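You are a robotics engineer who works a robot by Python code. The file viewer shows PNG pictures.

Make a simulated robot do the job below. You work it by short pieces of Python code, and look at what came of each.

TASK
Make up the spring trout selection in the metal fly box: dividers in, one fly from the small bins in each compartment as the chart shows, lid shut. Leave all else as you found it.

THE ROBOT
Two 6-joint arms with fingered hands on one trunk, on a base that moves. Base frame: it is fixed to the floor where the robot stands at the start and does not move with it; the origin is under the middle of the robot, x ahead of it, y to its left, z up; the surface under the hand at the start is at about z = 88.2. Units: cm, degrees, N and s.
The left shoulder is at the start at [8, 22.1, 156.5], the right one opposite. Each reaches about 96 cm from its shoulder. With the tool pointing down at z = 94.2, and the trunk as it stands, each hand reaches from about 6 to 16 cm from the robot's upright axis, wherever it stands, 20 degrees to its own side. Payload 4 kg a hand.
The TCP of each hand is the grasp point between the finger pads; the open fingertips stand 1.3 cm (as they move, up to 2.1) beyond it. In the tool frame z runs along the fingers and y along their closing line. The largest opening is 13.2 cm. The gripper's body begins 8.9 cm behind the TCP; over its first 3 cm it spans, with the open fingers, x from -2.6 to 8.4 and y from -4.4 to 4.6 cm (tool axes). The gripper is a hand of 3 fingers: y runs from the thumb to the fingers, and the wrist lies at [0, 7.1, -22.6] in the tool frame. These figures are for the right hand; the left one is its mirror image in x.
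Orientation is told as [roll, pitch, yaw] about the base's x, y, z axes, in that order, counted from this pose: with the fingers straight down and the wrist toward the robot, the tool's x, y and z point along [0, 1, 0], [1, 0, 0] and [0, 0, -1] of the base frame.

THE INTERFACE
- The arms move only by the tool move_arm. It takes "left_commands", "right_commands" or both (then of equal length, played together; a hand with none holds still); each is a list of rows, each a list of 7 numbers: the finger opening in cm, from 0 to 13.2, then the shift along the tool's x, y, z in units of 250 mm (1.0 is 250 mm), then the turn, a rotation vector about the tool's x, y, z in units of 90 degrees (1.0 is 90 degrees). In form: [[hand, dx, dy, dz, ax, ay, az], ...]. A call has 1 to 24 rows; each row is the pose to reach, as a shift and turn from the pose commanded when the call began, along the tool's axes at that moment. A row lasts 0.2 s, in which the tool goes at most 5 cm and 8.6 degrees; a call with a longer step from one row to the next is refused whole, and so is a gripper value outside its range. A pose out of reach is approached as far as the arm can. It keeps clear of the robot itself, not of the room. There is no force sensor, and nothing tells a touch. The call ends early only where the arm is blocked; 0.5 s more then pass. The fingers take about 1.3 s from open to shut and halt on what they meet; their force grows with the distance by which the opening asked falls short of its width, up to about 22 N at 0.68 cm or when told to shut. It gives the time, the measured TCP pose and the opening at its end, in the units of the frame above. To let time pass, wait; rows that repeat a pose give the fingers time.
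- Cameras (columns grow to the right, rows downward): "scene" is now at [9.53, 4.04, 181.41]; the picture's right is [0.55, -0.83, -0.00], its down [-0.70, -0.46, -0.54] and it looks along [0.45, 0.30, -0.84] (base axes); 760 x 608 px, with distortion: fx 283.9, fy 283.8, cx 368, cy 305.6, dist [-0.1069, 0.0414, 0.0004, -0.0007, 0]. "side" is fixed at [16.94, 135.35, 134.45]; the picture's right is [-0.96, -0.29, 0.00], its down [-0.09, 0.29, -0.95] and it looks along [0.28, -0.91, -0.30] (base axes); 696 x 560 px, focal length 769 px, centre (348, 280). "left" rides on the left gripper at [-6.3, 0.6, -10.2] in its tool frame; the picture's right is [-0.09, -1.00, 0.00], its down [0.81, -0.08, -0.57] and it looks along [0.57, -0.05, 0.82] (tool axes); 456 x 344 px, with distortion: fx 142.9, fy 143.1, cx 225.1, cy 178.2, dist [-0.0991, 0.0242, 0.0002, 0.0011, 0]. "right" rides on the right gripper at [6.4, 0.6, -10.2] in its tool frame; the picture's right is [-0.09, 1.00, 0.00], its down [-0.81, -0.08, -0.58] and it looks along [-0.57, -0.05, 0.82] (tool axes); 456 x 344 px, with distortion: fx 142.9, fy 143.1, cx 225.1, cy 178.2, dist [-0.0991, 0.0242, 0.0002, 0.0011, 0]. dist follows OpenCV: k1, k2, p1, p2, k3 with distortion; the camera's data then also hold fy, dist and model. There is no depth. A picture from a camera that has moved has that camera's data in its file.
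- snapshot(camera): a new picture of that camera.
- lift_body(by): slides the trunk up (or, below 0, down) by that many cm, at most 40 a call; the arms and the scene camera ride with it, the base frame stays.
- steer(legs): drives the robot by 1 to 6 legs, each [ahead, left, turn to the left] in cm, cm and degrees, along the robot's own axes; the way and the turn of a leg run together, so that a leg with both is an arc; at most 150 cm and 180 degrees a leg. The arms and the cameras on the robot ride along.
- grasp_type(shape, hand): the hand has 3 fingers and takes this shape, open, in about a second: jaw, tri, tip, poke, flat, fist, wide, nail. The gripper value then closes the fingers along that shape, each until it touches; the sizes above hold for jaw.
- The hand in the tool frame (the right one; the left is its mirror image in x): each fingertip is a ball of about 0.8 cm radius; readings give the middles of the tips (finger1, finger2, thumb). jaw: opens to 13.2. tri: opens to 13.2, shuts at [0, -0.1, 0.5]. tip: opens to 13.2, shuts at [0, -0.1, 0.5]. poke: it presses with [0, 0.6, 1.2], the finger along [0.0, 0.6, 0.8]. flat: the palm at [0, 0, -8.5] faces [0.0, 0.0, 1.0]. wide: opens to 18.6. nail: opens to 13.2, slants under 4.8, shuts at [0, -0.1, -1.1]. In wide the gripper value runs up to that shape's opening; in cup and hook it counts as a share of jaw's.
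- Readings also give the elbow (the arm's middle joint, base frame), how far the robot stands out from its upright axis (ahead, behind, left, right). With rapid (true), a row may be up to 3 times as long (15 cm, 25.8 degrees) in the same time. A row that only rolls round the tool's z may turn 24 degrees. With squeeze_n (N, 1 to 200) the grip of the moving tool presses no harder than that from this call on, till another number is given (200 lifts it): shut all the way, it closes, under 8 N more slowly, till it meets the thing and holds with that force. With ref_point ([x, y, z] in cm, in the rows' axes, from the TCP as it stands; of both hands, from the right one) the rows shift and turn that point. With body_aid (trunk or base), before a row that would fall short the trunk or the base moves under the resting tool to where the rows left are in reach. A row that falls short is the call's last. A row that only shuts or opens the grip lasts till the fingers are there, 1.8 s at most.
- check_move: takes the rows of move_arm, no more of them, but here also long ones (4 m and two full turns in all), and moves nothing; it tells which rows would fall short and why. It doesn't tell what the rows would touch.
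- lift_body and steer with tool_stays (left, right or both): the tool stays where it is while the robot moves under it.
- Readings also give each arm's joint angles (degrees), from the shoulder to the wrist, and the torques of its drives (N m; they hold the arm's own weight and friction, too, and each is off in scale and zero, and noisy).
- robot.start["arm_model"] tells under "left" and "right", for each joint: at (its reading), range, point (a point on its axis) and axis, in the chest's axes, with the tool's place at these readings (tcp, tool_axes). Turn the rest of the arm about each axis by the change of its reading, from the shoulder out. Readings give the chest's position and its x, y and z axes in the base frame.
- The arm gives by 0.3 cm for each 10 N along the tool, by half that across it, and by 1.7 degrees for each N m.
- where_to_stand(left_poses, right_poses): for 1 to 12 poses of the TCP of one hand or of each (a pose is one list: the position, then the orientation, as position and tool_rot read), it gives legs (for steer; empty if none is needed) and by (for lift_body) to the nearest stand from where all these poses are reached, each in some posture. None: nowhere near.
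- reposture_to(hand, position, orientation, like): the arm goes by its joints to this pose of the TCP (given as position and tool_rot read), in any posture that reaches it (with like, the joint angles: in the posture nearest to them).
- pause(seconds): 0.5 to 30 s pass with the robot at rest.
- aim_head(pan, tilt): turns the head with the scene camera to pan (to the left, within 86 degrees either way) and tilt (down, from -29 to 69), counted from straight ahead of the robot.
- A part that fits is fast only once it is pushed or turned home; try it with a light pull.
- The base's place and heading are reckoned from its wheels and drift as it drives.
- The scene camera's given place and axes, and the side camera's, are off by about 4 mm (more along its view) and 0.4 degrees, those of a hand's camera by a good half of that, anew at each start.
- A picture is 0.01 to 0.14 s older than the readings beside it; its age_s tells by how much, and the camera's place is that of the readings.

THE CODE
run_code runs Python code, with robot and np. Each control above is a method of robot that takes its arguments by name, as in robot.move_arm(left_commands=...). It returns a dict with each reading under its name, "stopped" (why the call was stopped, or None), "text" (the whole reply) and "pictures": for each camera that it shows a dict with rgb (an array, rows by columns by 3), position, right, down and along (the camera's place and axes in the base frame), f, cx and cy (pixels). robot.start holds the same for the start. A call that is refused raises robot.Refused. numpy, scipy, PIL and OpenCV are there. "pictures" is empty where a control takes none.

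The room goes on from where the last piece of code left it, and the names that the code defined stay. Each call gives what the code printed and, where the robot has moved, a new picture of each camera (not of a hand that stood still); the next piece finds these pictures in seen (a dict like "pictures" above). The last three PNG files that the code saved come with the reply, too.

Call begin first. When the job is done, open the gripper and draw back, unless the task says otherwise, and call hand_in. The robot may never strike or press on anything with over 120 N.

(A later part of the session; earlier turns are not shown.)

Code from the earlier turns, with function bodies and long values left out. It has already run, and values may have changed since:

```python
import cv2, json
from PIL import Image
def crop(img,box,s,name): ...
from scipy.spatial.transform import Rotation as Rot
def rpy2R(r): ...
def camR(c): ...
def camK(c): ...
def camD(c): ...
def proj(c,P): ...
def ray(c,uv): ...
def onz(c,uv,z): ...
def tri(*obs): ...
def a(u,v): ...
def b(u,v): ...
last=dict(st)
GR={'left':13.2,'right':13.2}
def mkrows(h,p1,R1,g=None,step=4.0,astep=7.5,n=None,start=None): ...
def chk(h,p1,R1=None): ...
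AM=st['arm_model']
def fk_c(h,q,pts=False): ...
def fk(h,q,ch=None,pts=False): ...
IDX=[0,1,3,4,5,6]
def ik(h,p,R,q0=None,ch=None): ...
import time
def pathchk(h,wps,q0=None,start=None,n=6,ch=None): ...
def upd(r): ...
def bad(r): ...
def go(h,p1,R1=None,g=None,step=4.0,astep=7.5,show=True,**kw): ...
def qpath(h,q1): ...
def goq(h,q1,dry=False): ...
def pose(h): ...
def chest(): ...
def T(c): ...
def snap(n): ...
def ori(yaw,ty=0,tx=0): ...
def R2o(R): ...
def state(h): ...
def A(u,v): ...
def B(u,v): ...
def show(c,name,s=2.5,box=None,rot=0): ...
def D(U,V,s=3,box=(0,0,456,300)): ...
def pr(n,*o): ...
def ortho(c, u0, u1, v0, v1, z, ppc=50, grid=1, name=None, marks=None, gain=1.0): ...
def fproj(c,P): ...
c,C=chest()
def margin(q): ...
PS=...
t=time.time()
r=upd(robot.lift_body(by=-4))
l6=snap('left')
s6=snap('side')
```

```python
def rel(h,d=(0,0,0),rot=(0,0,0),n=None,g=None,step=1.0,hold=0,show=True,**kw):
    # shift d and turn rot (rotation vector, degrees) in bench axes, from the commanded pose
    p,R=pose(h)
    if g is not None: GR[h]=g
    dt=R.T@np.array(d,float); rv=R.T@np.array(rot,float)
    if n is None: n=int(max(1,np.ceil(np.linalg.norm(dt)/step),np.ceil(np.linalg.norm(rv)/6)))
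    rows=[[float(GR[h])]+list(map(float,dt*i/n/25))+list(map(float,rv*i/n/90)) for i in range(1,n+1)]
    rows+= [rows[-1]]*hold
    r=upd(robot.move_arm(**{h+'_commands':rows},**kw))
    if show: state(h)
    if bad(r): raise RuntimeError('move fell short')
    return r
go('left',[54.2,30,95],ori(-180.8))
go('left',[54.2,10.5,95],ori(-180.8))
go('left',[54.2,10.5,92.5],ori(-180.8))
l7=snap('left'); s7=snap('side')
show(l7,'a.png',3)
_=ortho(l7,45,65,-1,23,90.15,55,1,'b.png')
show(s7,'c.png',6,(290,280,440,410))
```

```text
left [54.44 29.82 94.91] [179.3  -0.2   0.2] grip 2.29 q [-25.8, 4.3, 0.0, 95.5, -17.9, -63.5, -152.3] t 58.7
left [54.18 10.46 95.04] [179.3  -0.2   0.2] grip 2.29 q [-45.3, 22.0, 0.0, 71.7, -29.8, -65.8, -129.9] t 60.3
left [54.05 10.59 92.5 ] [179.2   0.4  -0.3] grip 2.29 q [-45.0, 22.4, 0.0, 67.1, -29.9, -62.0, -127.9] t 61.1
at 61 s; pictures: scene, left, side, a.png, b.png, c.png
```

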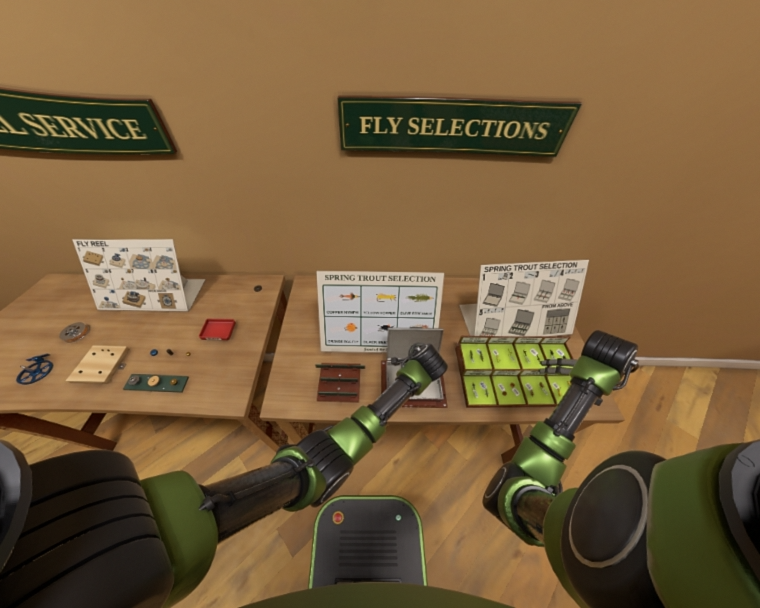

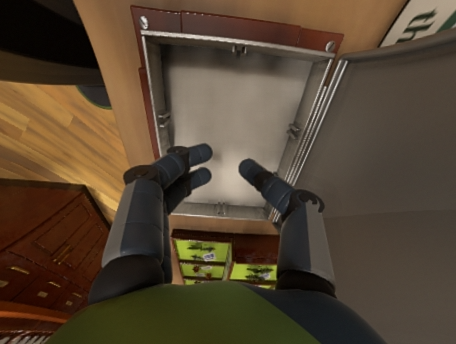

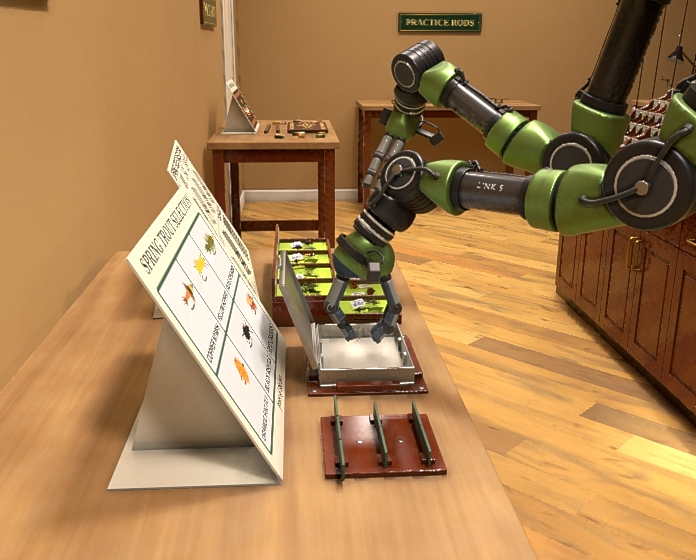

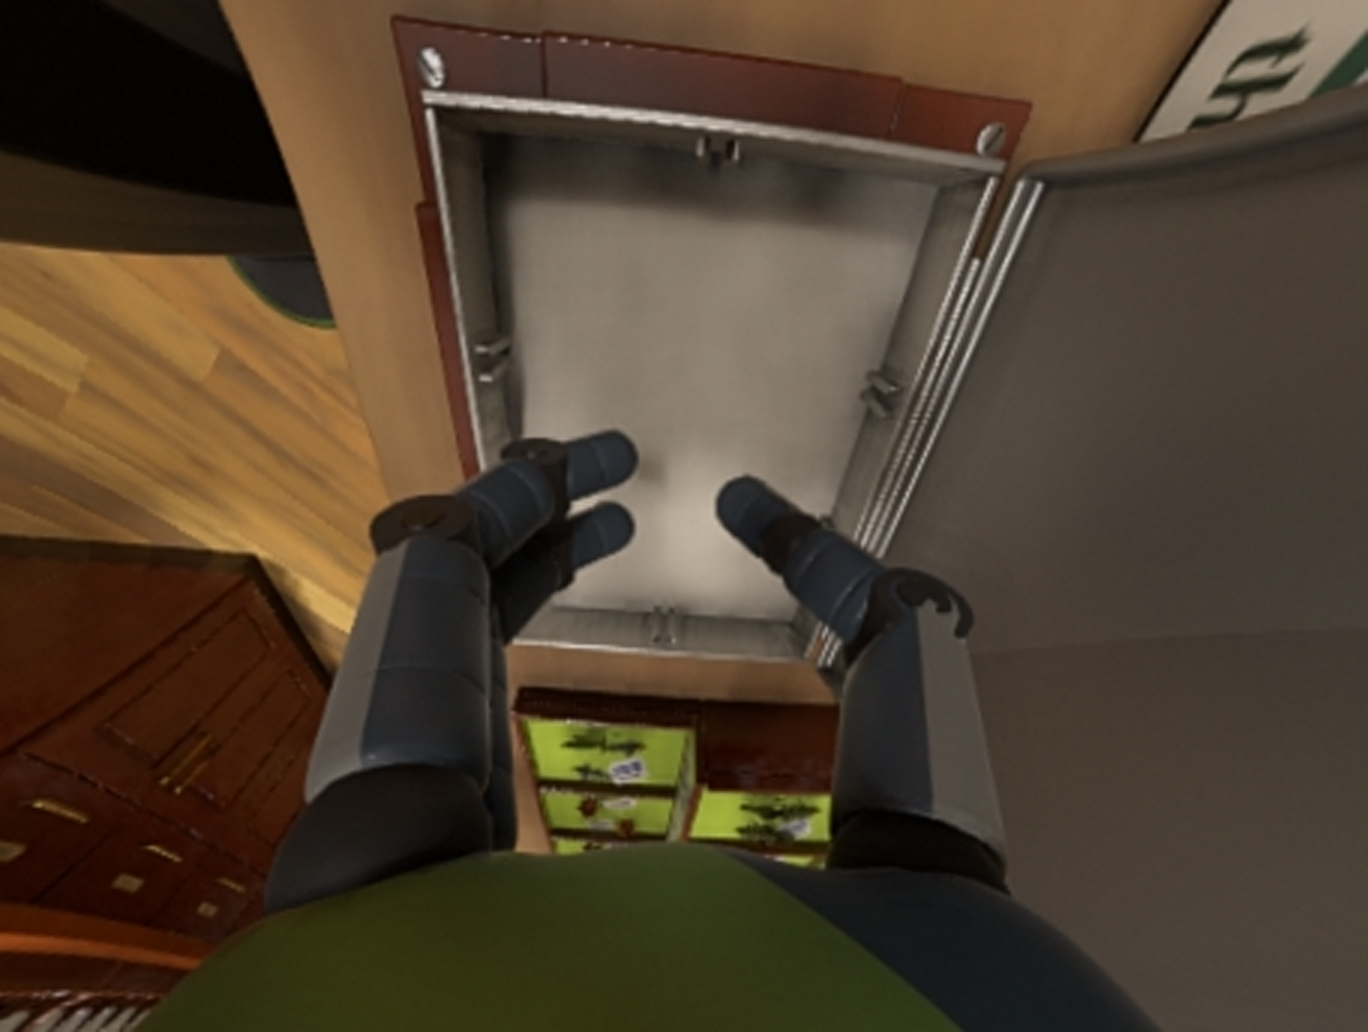

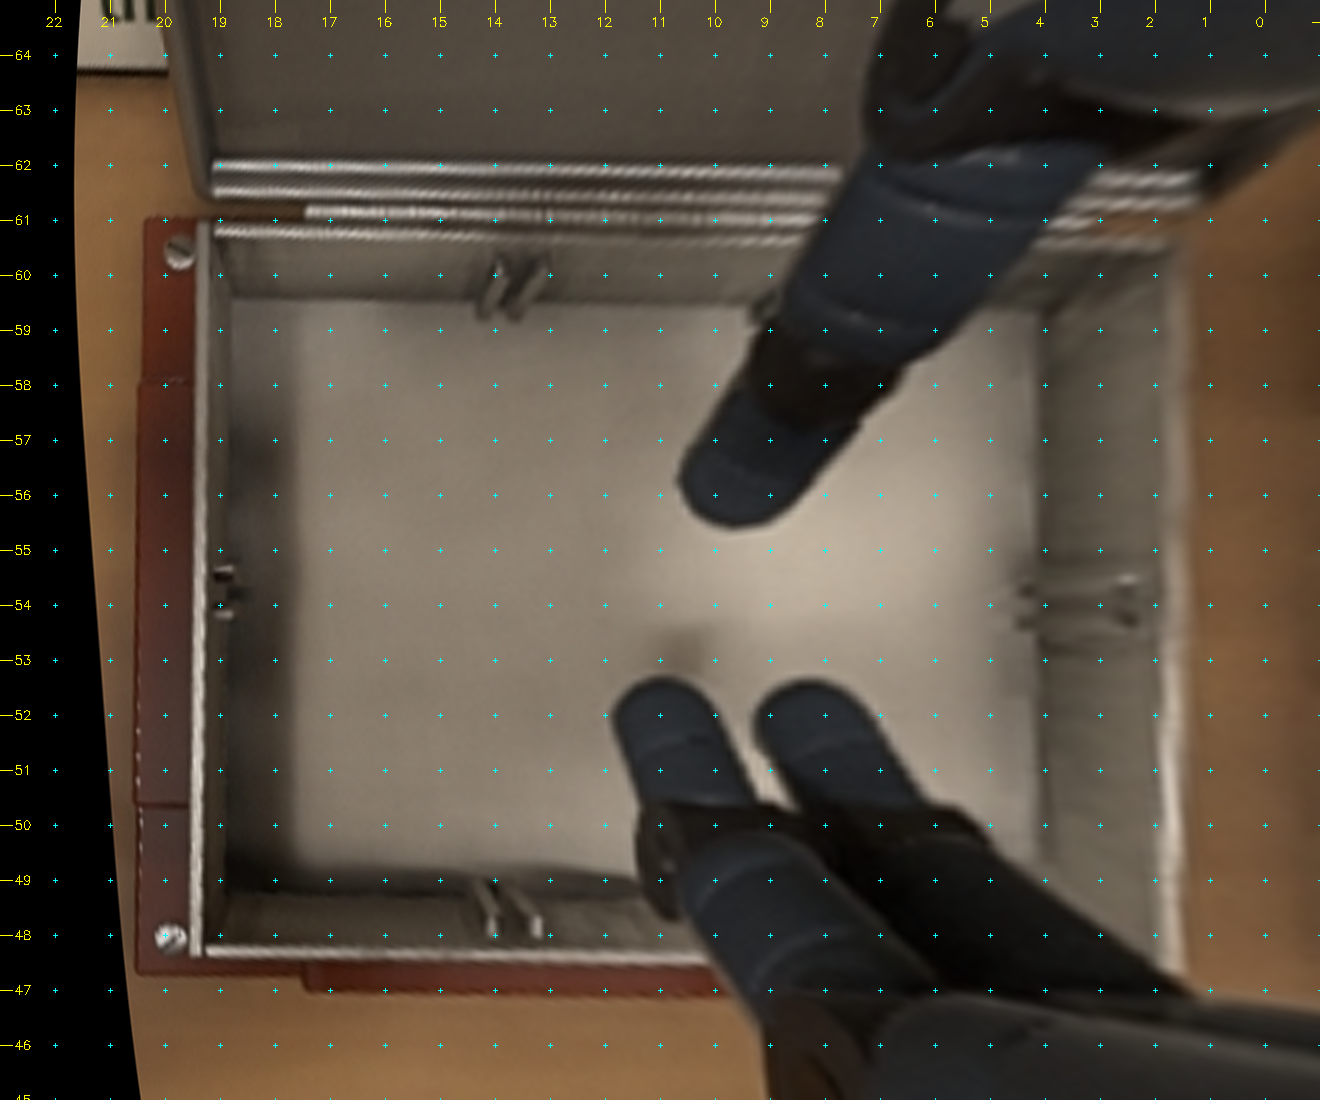

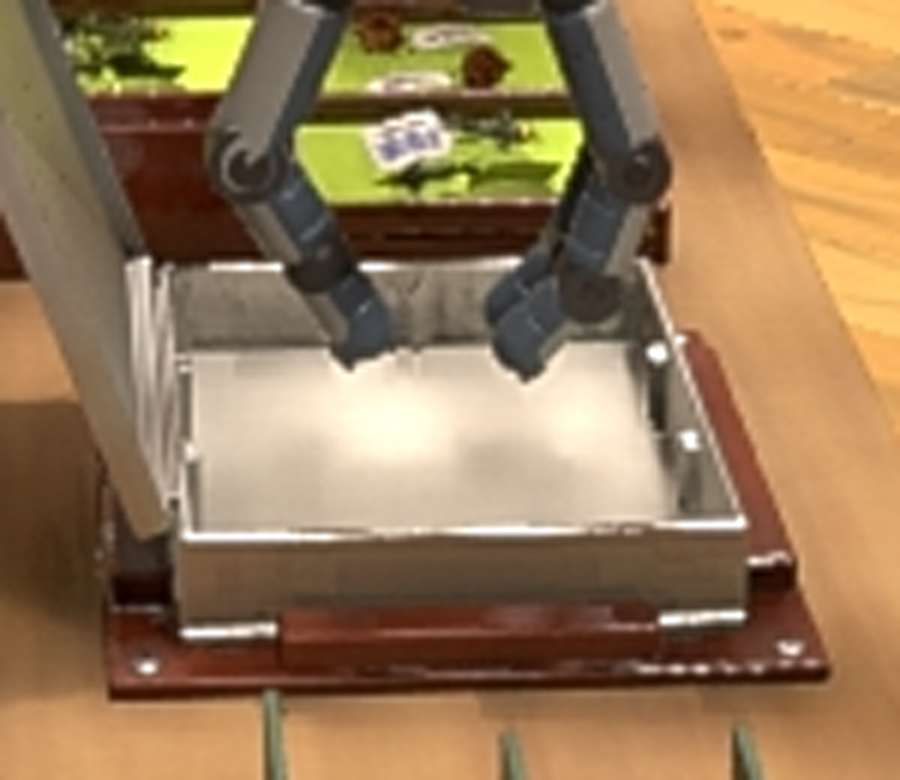

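```python
go('left',[54.2,10.5,95],ori(-180.75))
go('left',[56,30,95],ori(-180.75))
go('left',[59.65,35.55,92],ori(-180.75))
go('left',[59.65,35.55,89.65],ori(-180.75),step=1)
l8=snap('left'); s8=snap('side')
_=ortho(l8,54,65,25,47,89.75,55,1,'a.png',marks=[pose('left')[0]])
show(s8,'b.png',6,(290,370,440,500))
```

```text
left [54.16 10.52 94.8 ] [179.2  -0.    0.1] grip 2.29 q [-45.3, 22.4, 0.0, 70.9, -29.8, -65.5, -129.8] t 61.9
left [55.87 29.89 95.14] [179.2   0.   -0. ] grip 2.29 q [-24.5, 6.3, 0.0, 93.4, -16.8, -63.1, -153.6] t 63.5
left [59.96 35.9  91.96] [179.2  -0.1  -0. ] grip 2.29 q [-15.3, 8.9, 0.0, 85.0, -11.3, -55.1, -162.3] t 64.6
left [59.68 35.16 89.86] [179.3  -0.2  -0. ] grip 2.29 q [-16.2, 9.0, 0.0, 81.1, -12.7, -51.5, -160.1] t 65.7
at 66 s; pictures: scene, left, side, a.png, b.png
```

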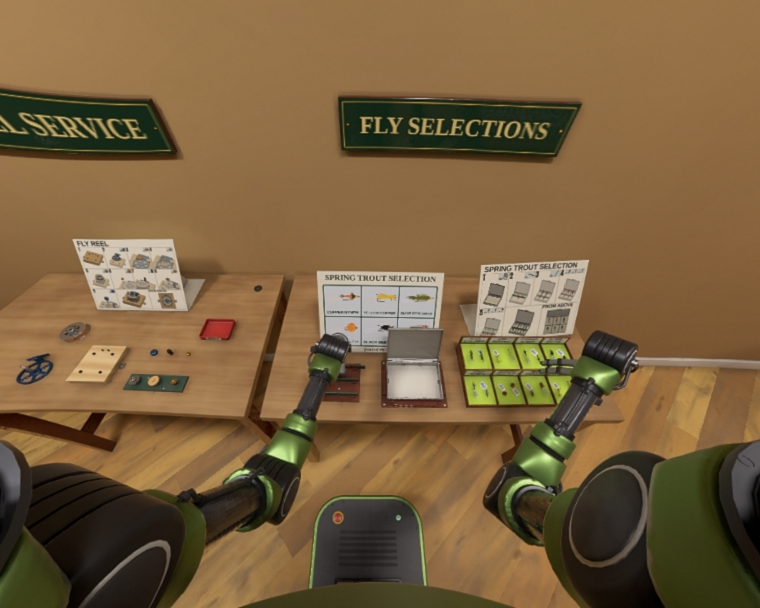

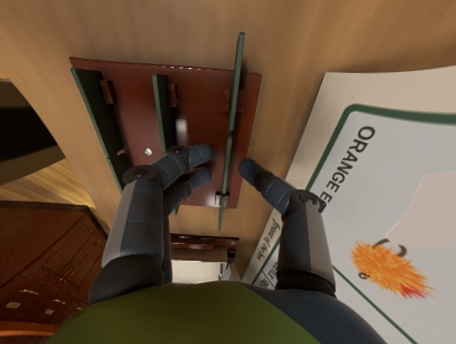

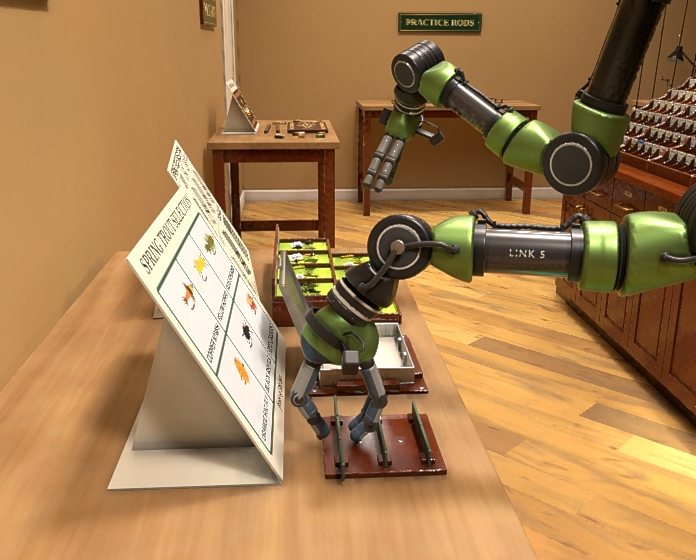

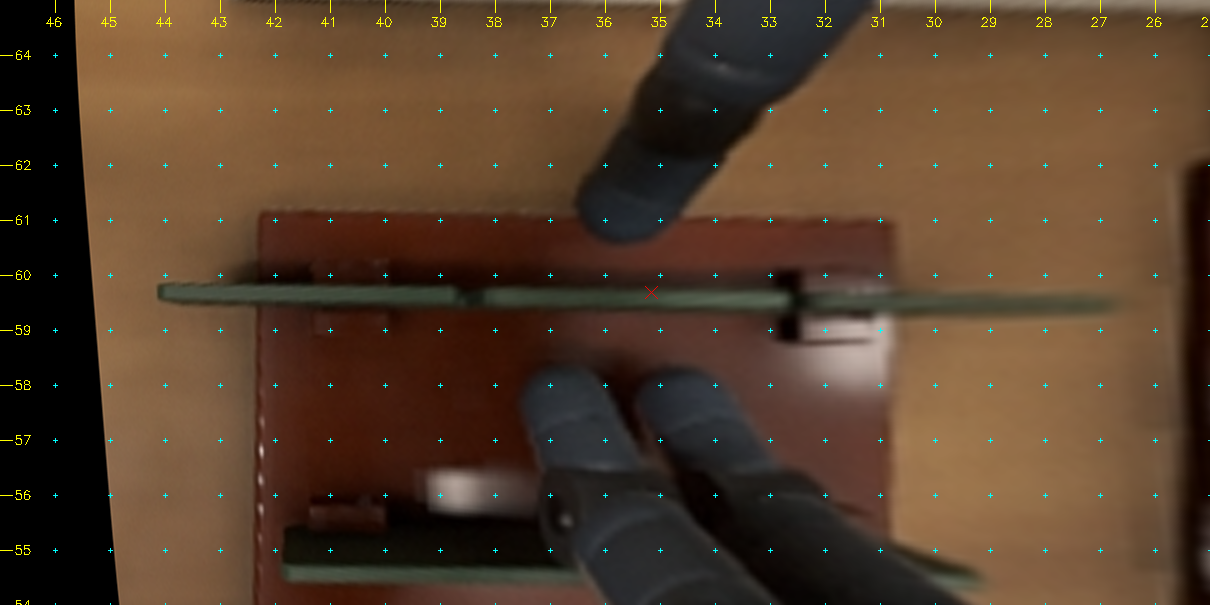

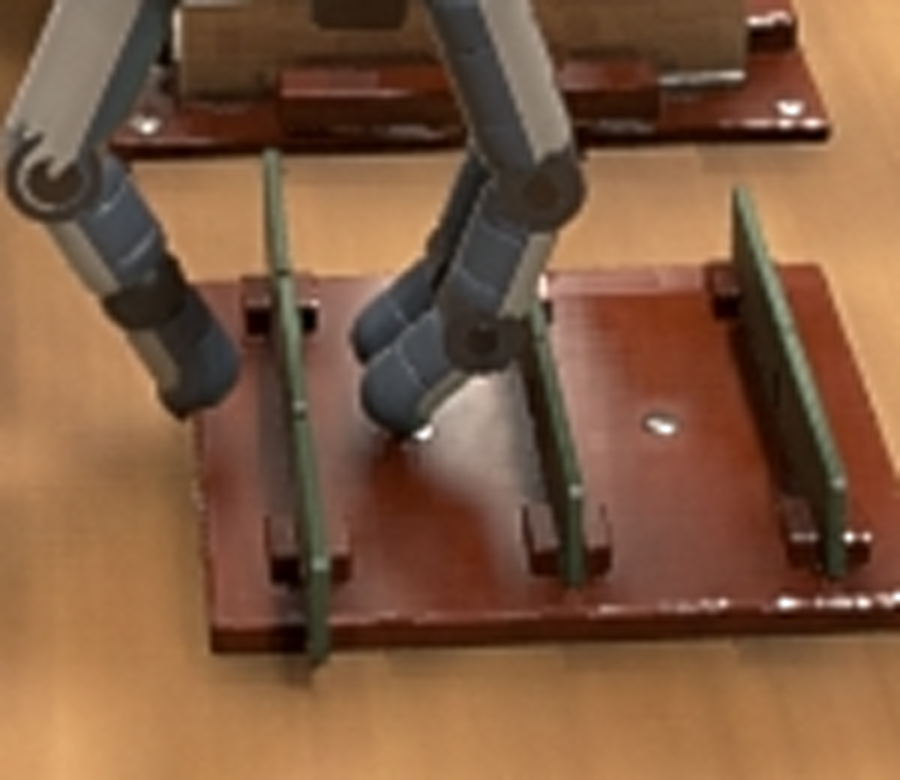

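```python
p,R=pose('left'); print('cam in tool',R.T@(l8['position']-p))
rel('left',(0,0,-0.1),g=1.0,n=2,hold=2,squeeze_n=14)
rel('left',g=0,n=1,hold=3); print(last['left_fingertips'])
l9=snap('left')
rel('left',(0,0,1.5),step=0.5)
rel('left',(0,0,3.5),step=1)
l10=snap('left'); s10=snap('side')
show(l10,'a.png',3)
show(s10,'b.png',6,(290,350,440,500))
print(last['left_fingertips'])
```

```text
cam in tool [ -6.46   0.77 -10.22]
left [59.62 35.32 89.66] [179.3  -0.2  -0. ] grip 1.0 q [-16.2, 9.0, 0.0, 81.0, -12.7, -51.4, -160.1] t 67.3
left [59.63 35.31 89.66] [179.3  -0.2  -0. ] grip 0.01 q [-16.2, 9.0, 0.0, 81.0, -12.7, -51.4, -160.1] t 68.6
[[-1.25, 0.76, 0.5], [1.21, 0.73, 0.45], [0.0, -0.82, 0.29]]
left [59.58 35.22 91.06] [179.3  -0.2  -0. ] grip 0.0 q [-16.3, 8.8, 0.0, 83.7, -12.3, -53.9, -160.7] t 69.8
left [59.61 35.27 94.71] [179.3  -0.2  -0. ] grip 0.0 q [-16.3, 8.6, 0.0, 89.8, -11.6, -59.7, -162.1] t 71.2
[[-1.25, 0.76, 0.5], [1.21, 0.73, 0.45], [0.05, -0.67, 0.31]]
at 71 s; pictures: scene, left, side, a.png, b.png
```

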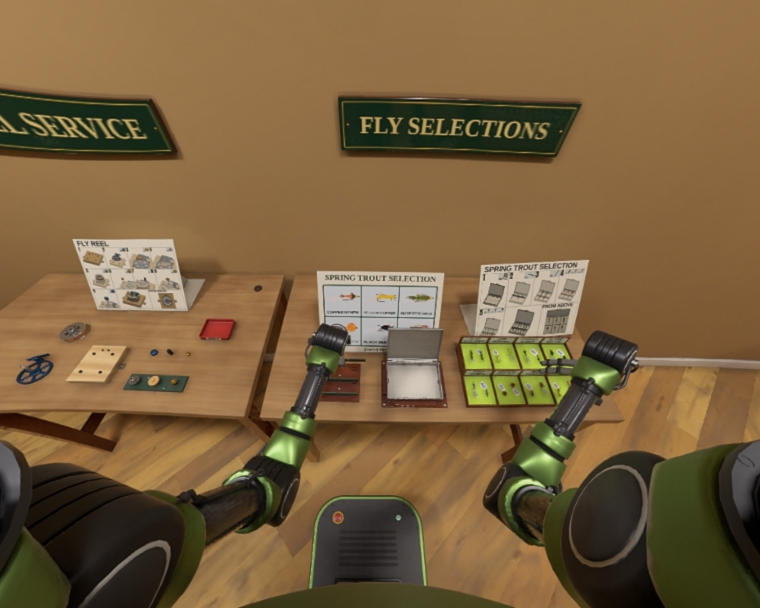

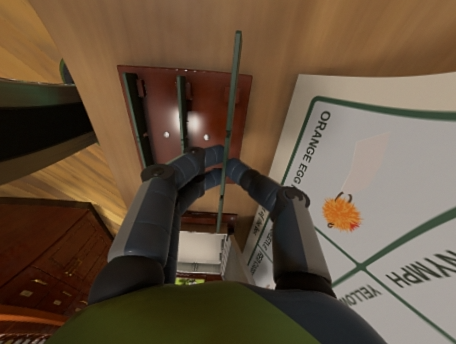

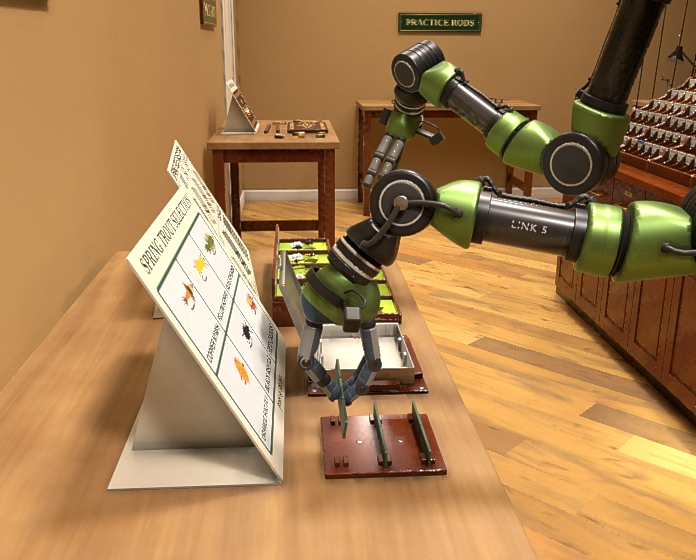

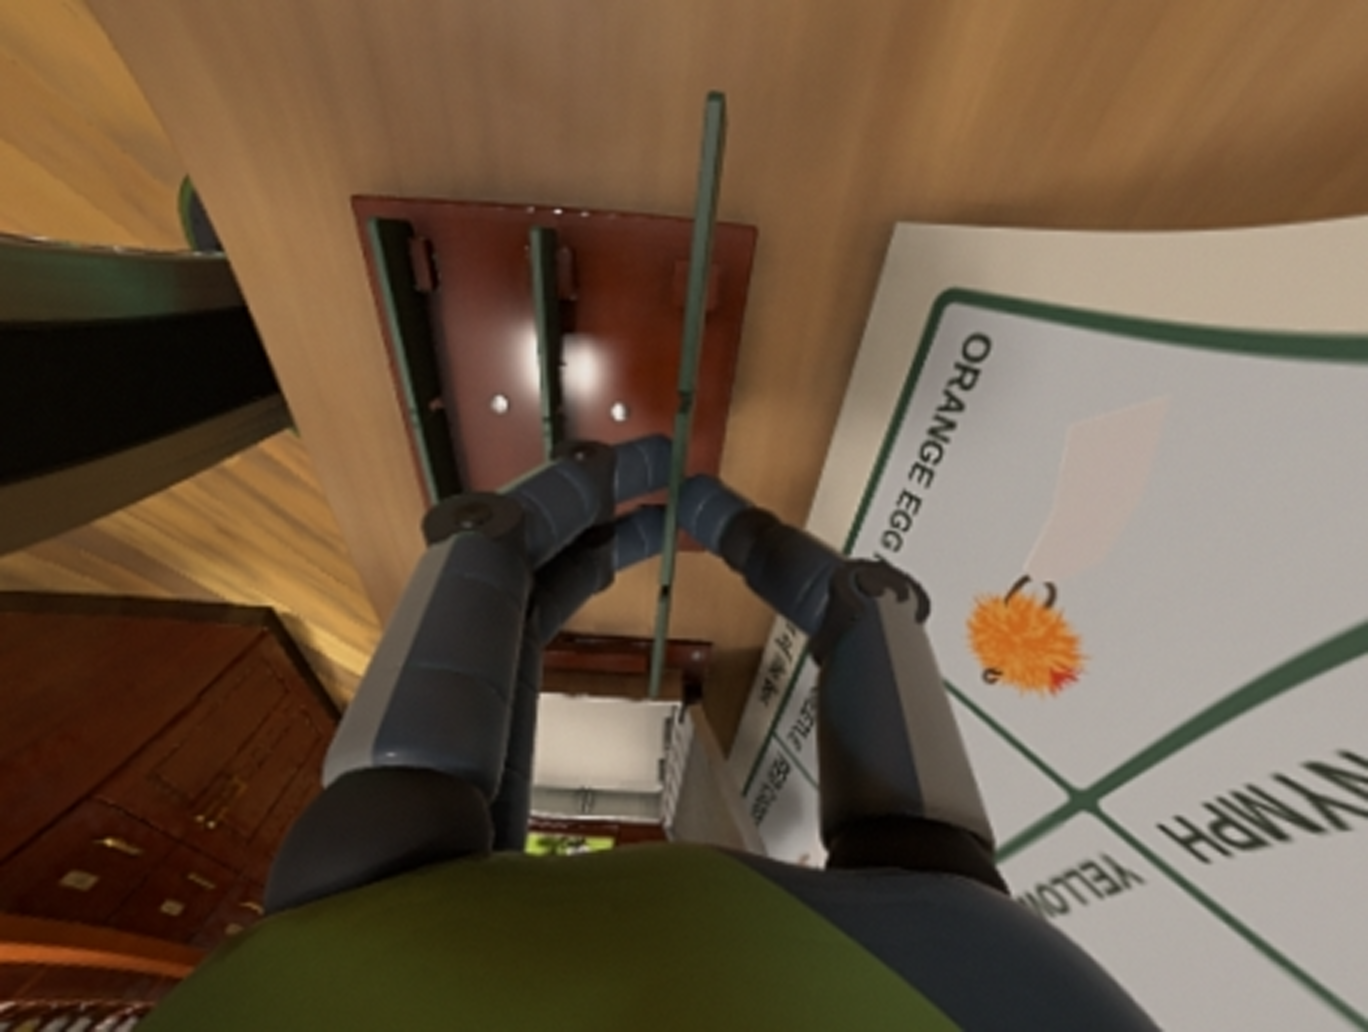

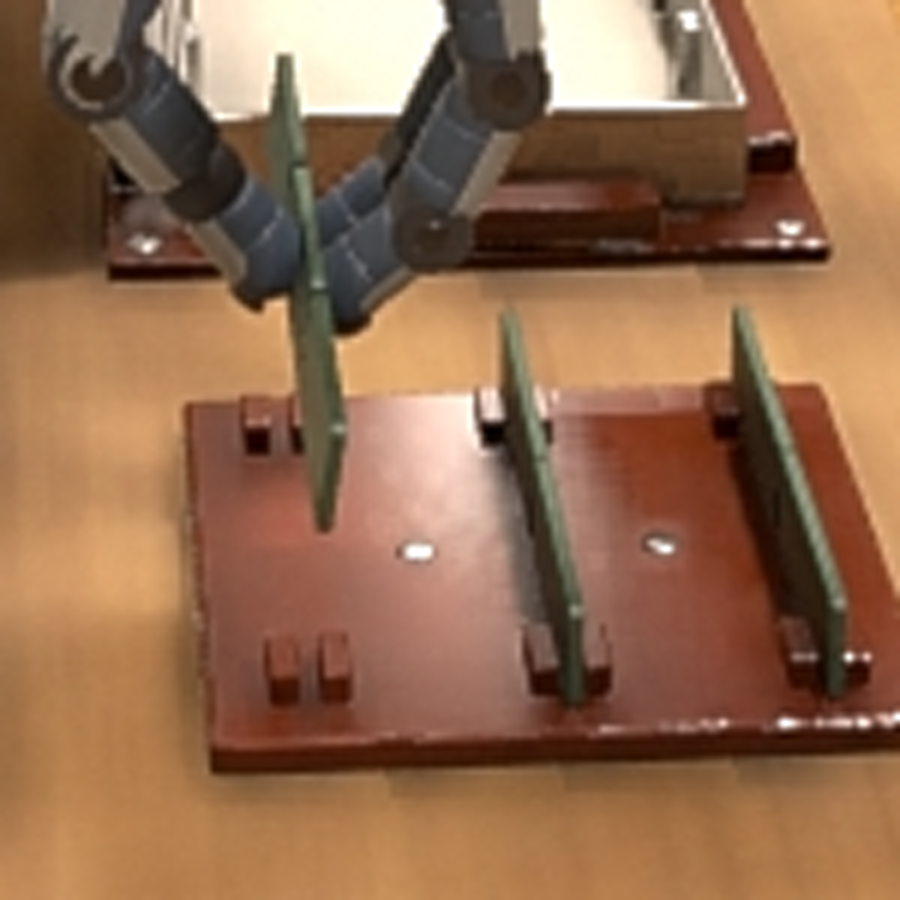

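```python
go('left',[54.3,30,95.5],ori(-180.75,5.5),step=2.5)
go('left',[54.15,10.35,95],ori(-180.75,5.5),step=2.5)
go('left',[54.15,10.35,93.0],ori(-180.75,5.5),step=1)
l11=snap('left'); s11=snap('side')
show(l11,'a.png',4,(120,0,340,260))
show(s11,'b.png',8,(300,290,430,400))
_=ortho(l11,50,58,-1,23,pose('left')[0][2]+0.1,55,1,'c.png')
```

```text
left [54.13 29.96 95.41] [179.2   5.6  -0.1] grip 0.0 q [-24.1, 7.1, 0.0, 94.0, -13.6, -69.3, -155.4] t 72.6
left [54.31 10.21 95.11] [179.1   5.6  -0.2] grip 0.0 q [-43.5, 25.2, 0.0, 68.0, -24.1, -68.1, -133.1] t 74.7
left [54.09 10.49 93.02] [179.3   5.3   0.2] grip 0.0 q [-43.6, 25.3, 0.0, 64.2, -25.4, -64.9, -131.2] t 75.8
at 76 s; pictures: scene, left, side, a.png, b.png, c.png
```

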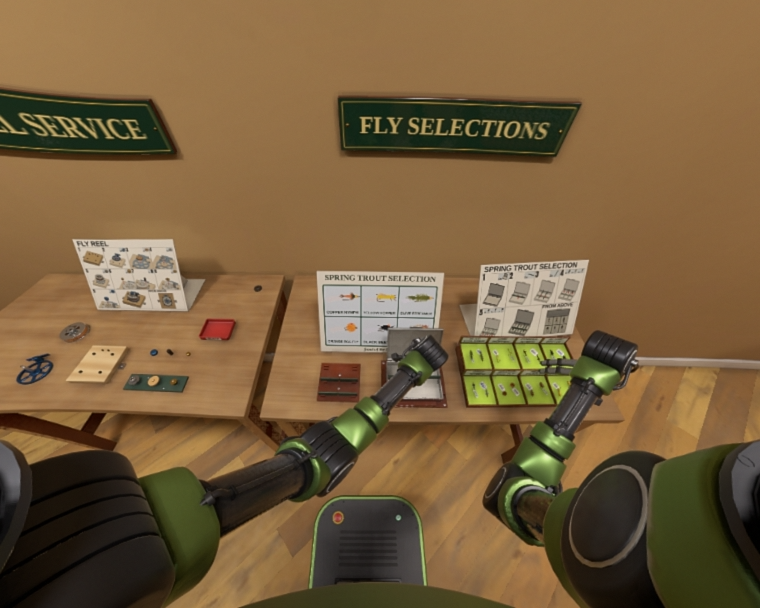

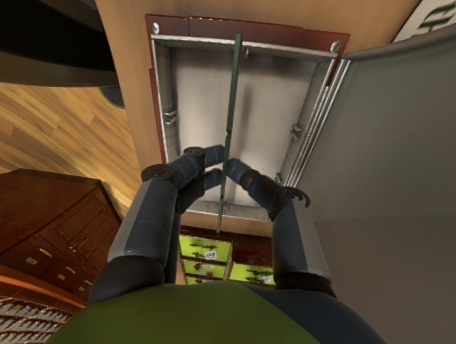

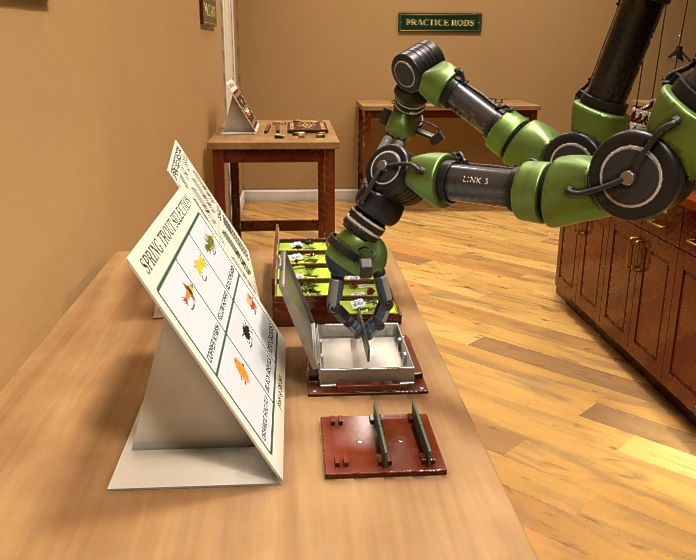

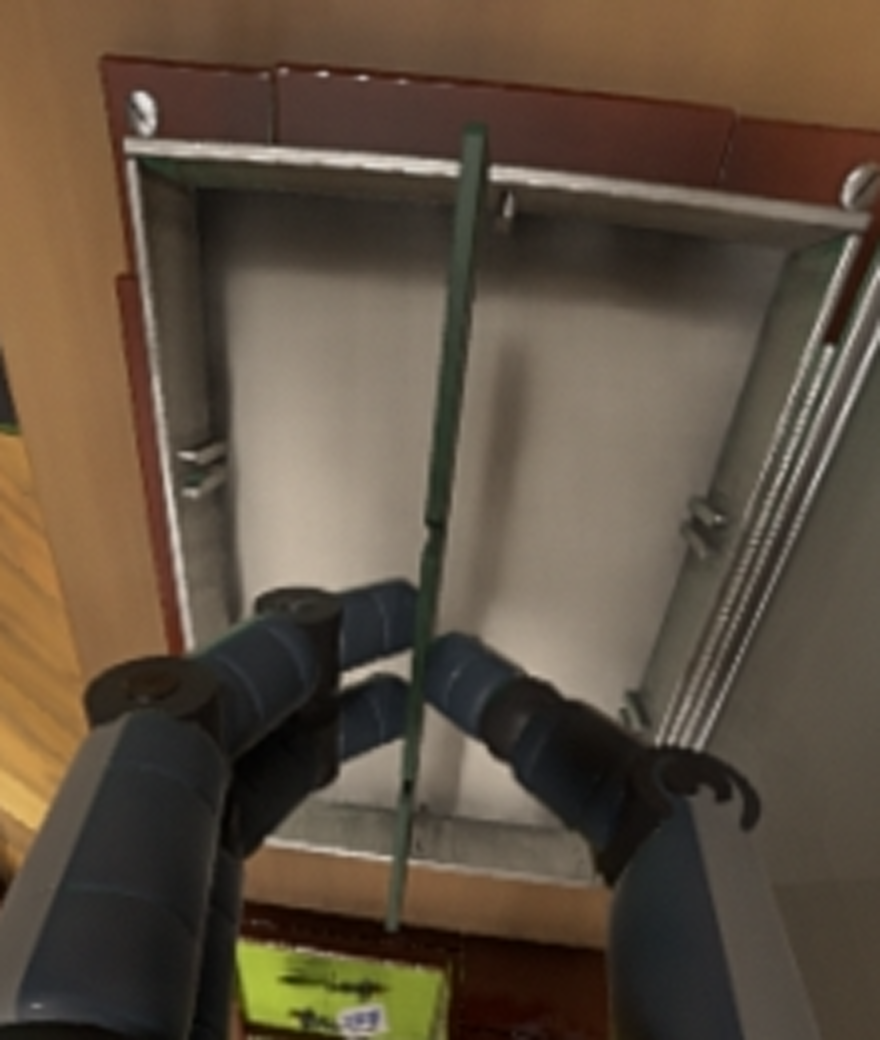

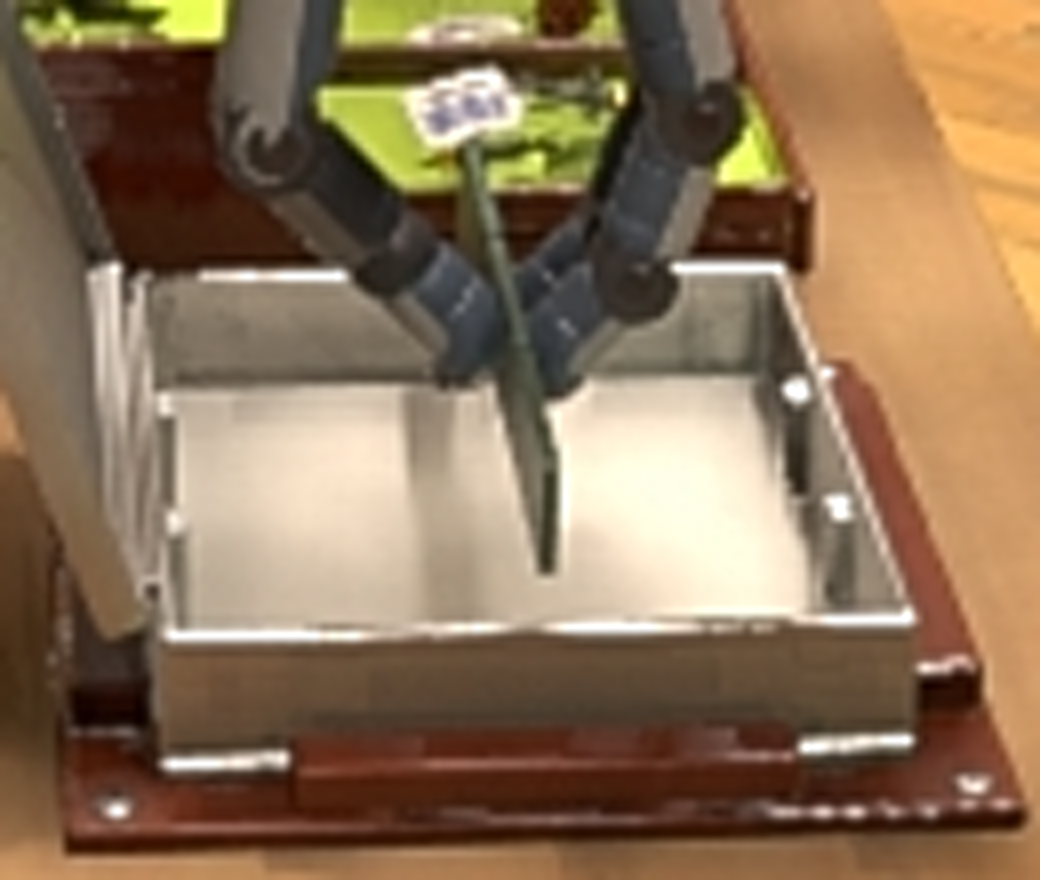

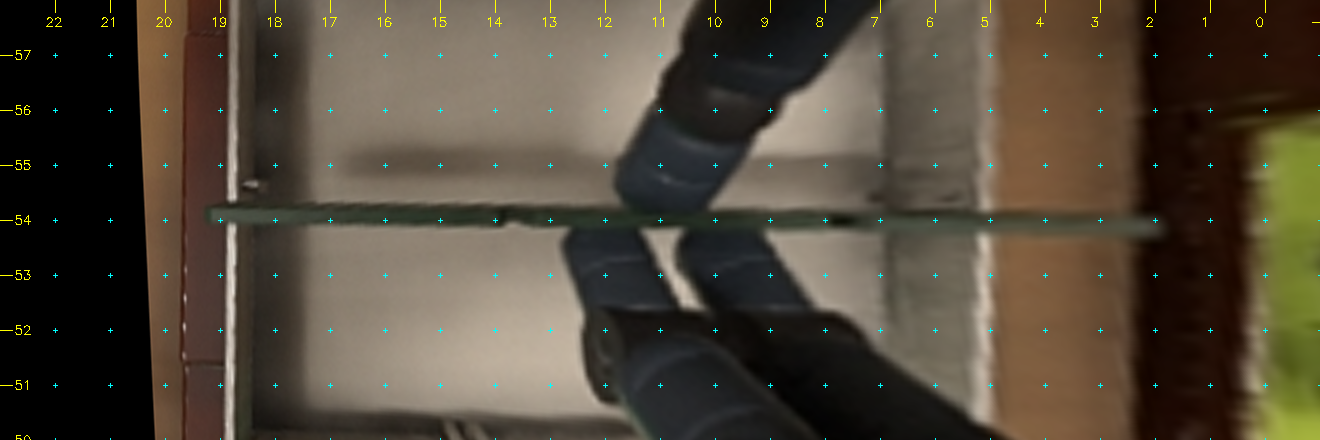

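```python
def stack(ims,name,ax=0): Image.fromarray(np.concatenate(ims,ax)).save(name)
def prof(c,P0,P1,n=200,w=0.0,wd=None):
    P0=np.array(P0,float);P1=np.array(P1,float); t=np.linspace(0,1,n)[:,None]; out=0
    offs=np.linspace(-w,w,7) if w else [0]
    for o in offs:
        uv=fproj(c,P0+(P1-P0)*t+(o*np.array(wd) if w else 0)).astype(np.float32)
        out=out+cv2.remap(c['rgb'],uv[None,:,0],uv[None,:,1],cv2.INTER_CUBIC)[0].astype(float)
    return P0+(P1-P0)*t,out/len(offs)
zt=pose('left')[0][2]+0.17
o1=ortho(l11,52.5,56,17,21,zt,150,0.5); o2=ortho(l11,52.5,56,17,21,90.15,150,0.5)
o3=ortho(l11,52.5,56,0,4,zt,150,0.5); o4=ortho(l11,52.5,56,0,4,90.15,150,0.5)
stack([np.concatenate([o1,o3],1),np.concatenate([o2,o4],1)],'a.png')
_=ortho(l11,45,65,-1,23,90.15,55,1,'b.png')
```

```text
at 76 s; pictures: a.png, b.png
```

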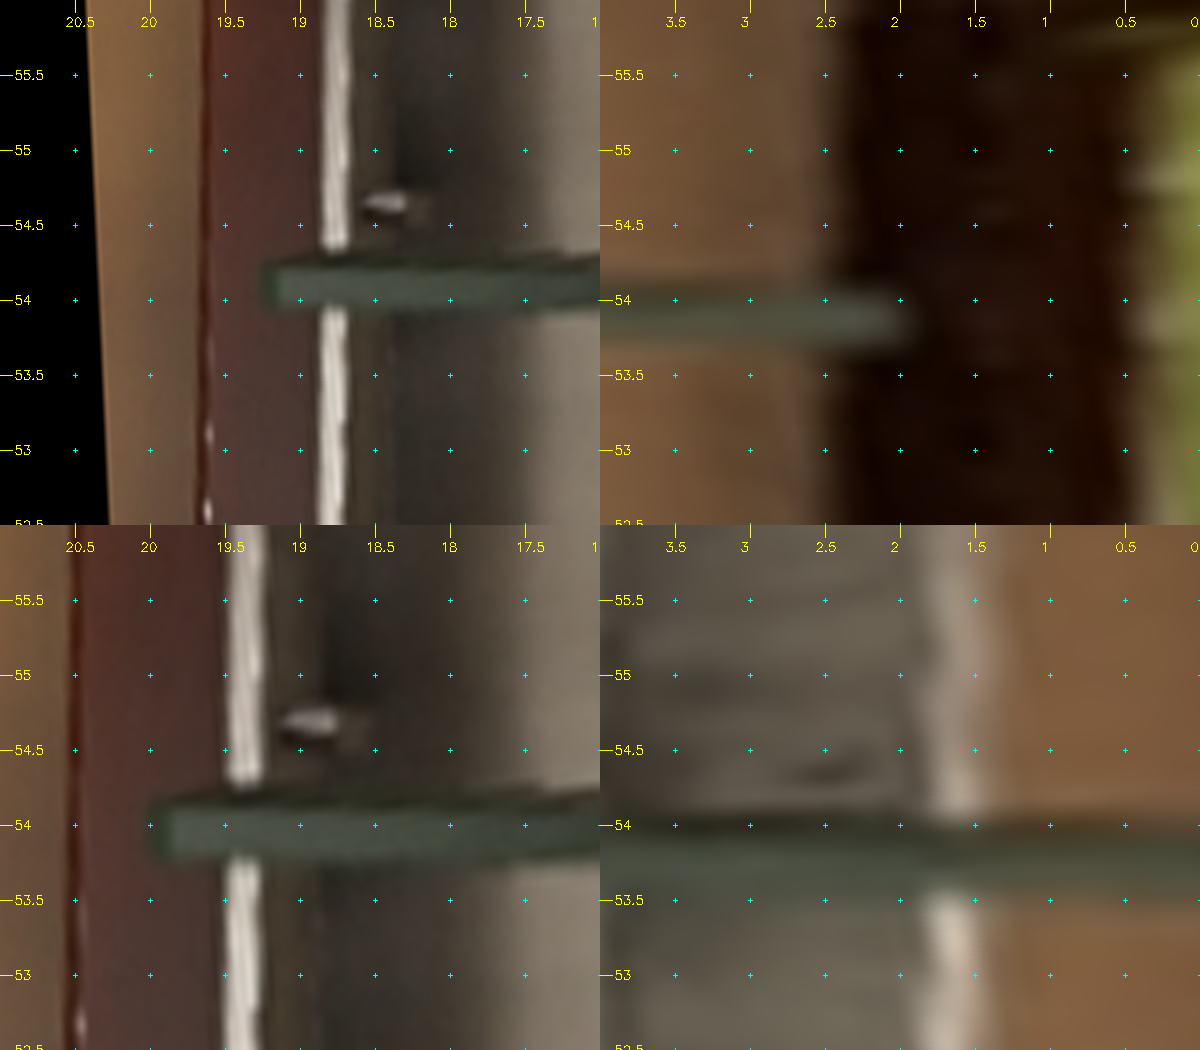

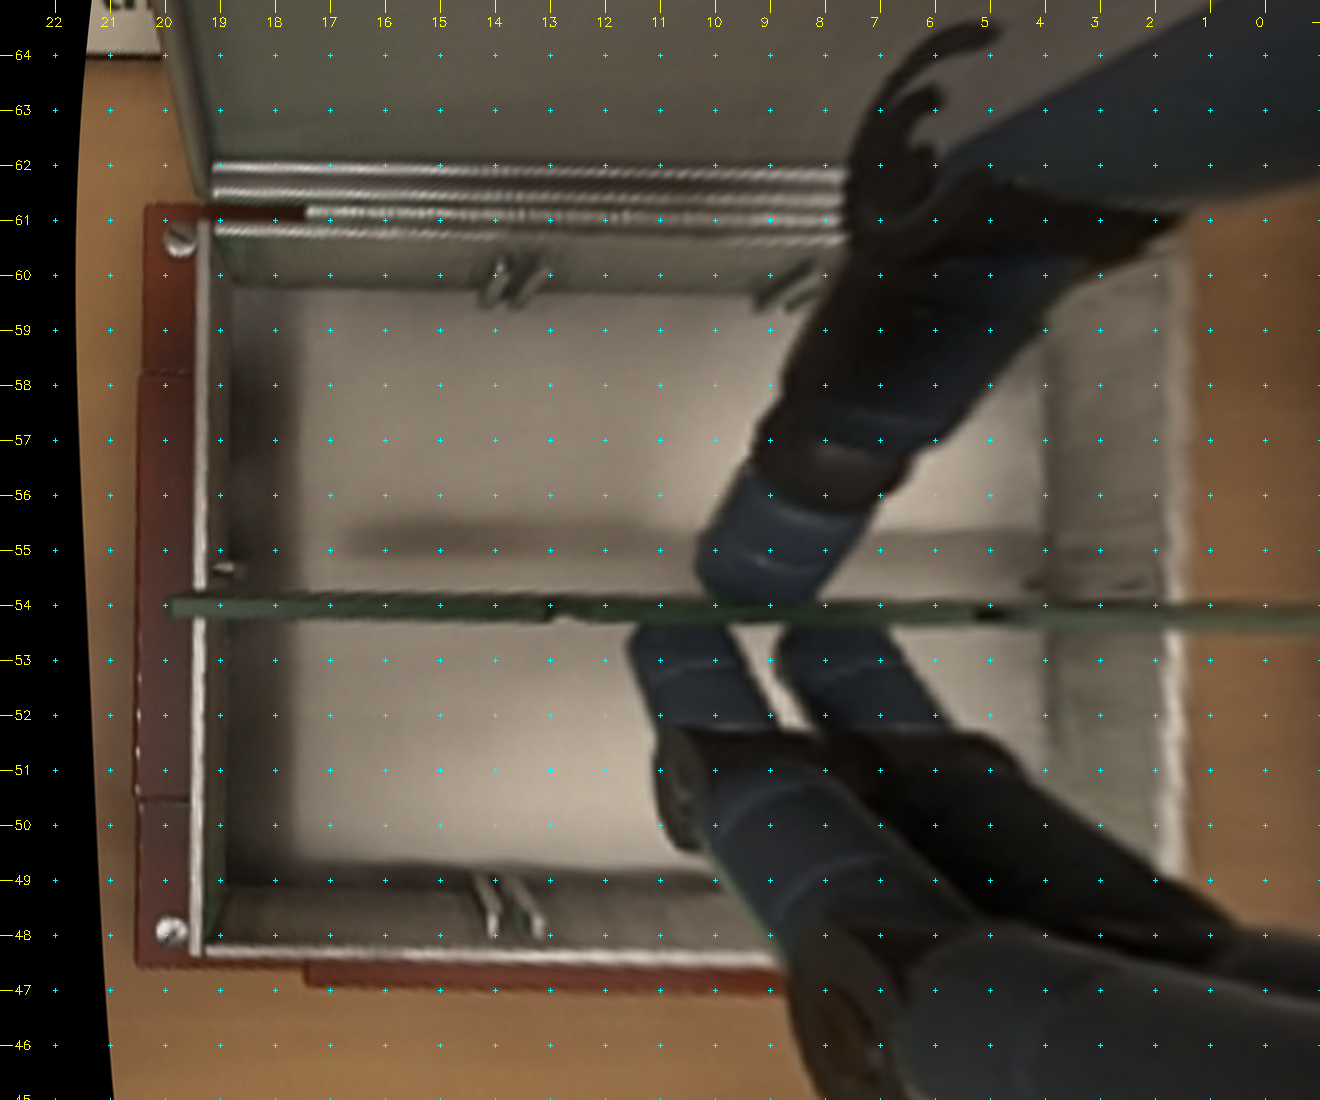

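```python
p,R=pose('left')
CT={'left':(np.array([-6.3,0.6,-10.2]),None)}
def camtool(c,h):
    p,R=pose(h); return R.T@(c['position']-p), R.T@camR(c)
print(camtool(l11,'left'))
rel('left',(0.16,-0.06,-0.6),n=3,hold=1)
l12=snap('left'); s12=snap('side'); print(l12['position']-l11['position'], Rot.from_matrix(camR(l12)@camR(l11).T).as_rotvec(degrees=True))
zt2=zt+(l12['position']-l11['position'])[2]
def ends(c,zt,name='a.png'):
    o1=ortho(c,52.5,56,17,21,zt,150,0.5); o2=ortho(c,52.5,56,17,21,90.15,150,0.5)
    o3=ortho(c,52.5,56,0,4,zt,150,0.5); o4=ortho(c,52.5,56,0,4,90.15,150,0.5)
    stack([np.concatenate([o1,o3],1),np.concatenate([o2,o4],1)],name)
ends(l12,zt2); show(s12,'b.png',8,(300,290,430,400))
```

```text
(array([ -6.32,   0.58, -10.13]), array([[-0.09,  0.81,  0.57],
       [-1.  , -0.08, -0.05],
       [ 0.  , -0.57,  0.82]]))
left [54.35 10.41 92.34] [179.3   5.3   0.2] grip 0.0 q [-43.7, 25.7, 0.0, 62.5, -25.7, -63.7, -130.6] t 76.8
[ 0.04 -0.1  -0.71] [-0.05 -0.02 -0.04]
at 77 s; pictures: scene, left, side, a.png, b.png
```

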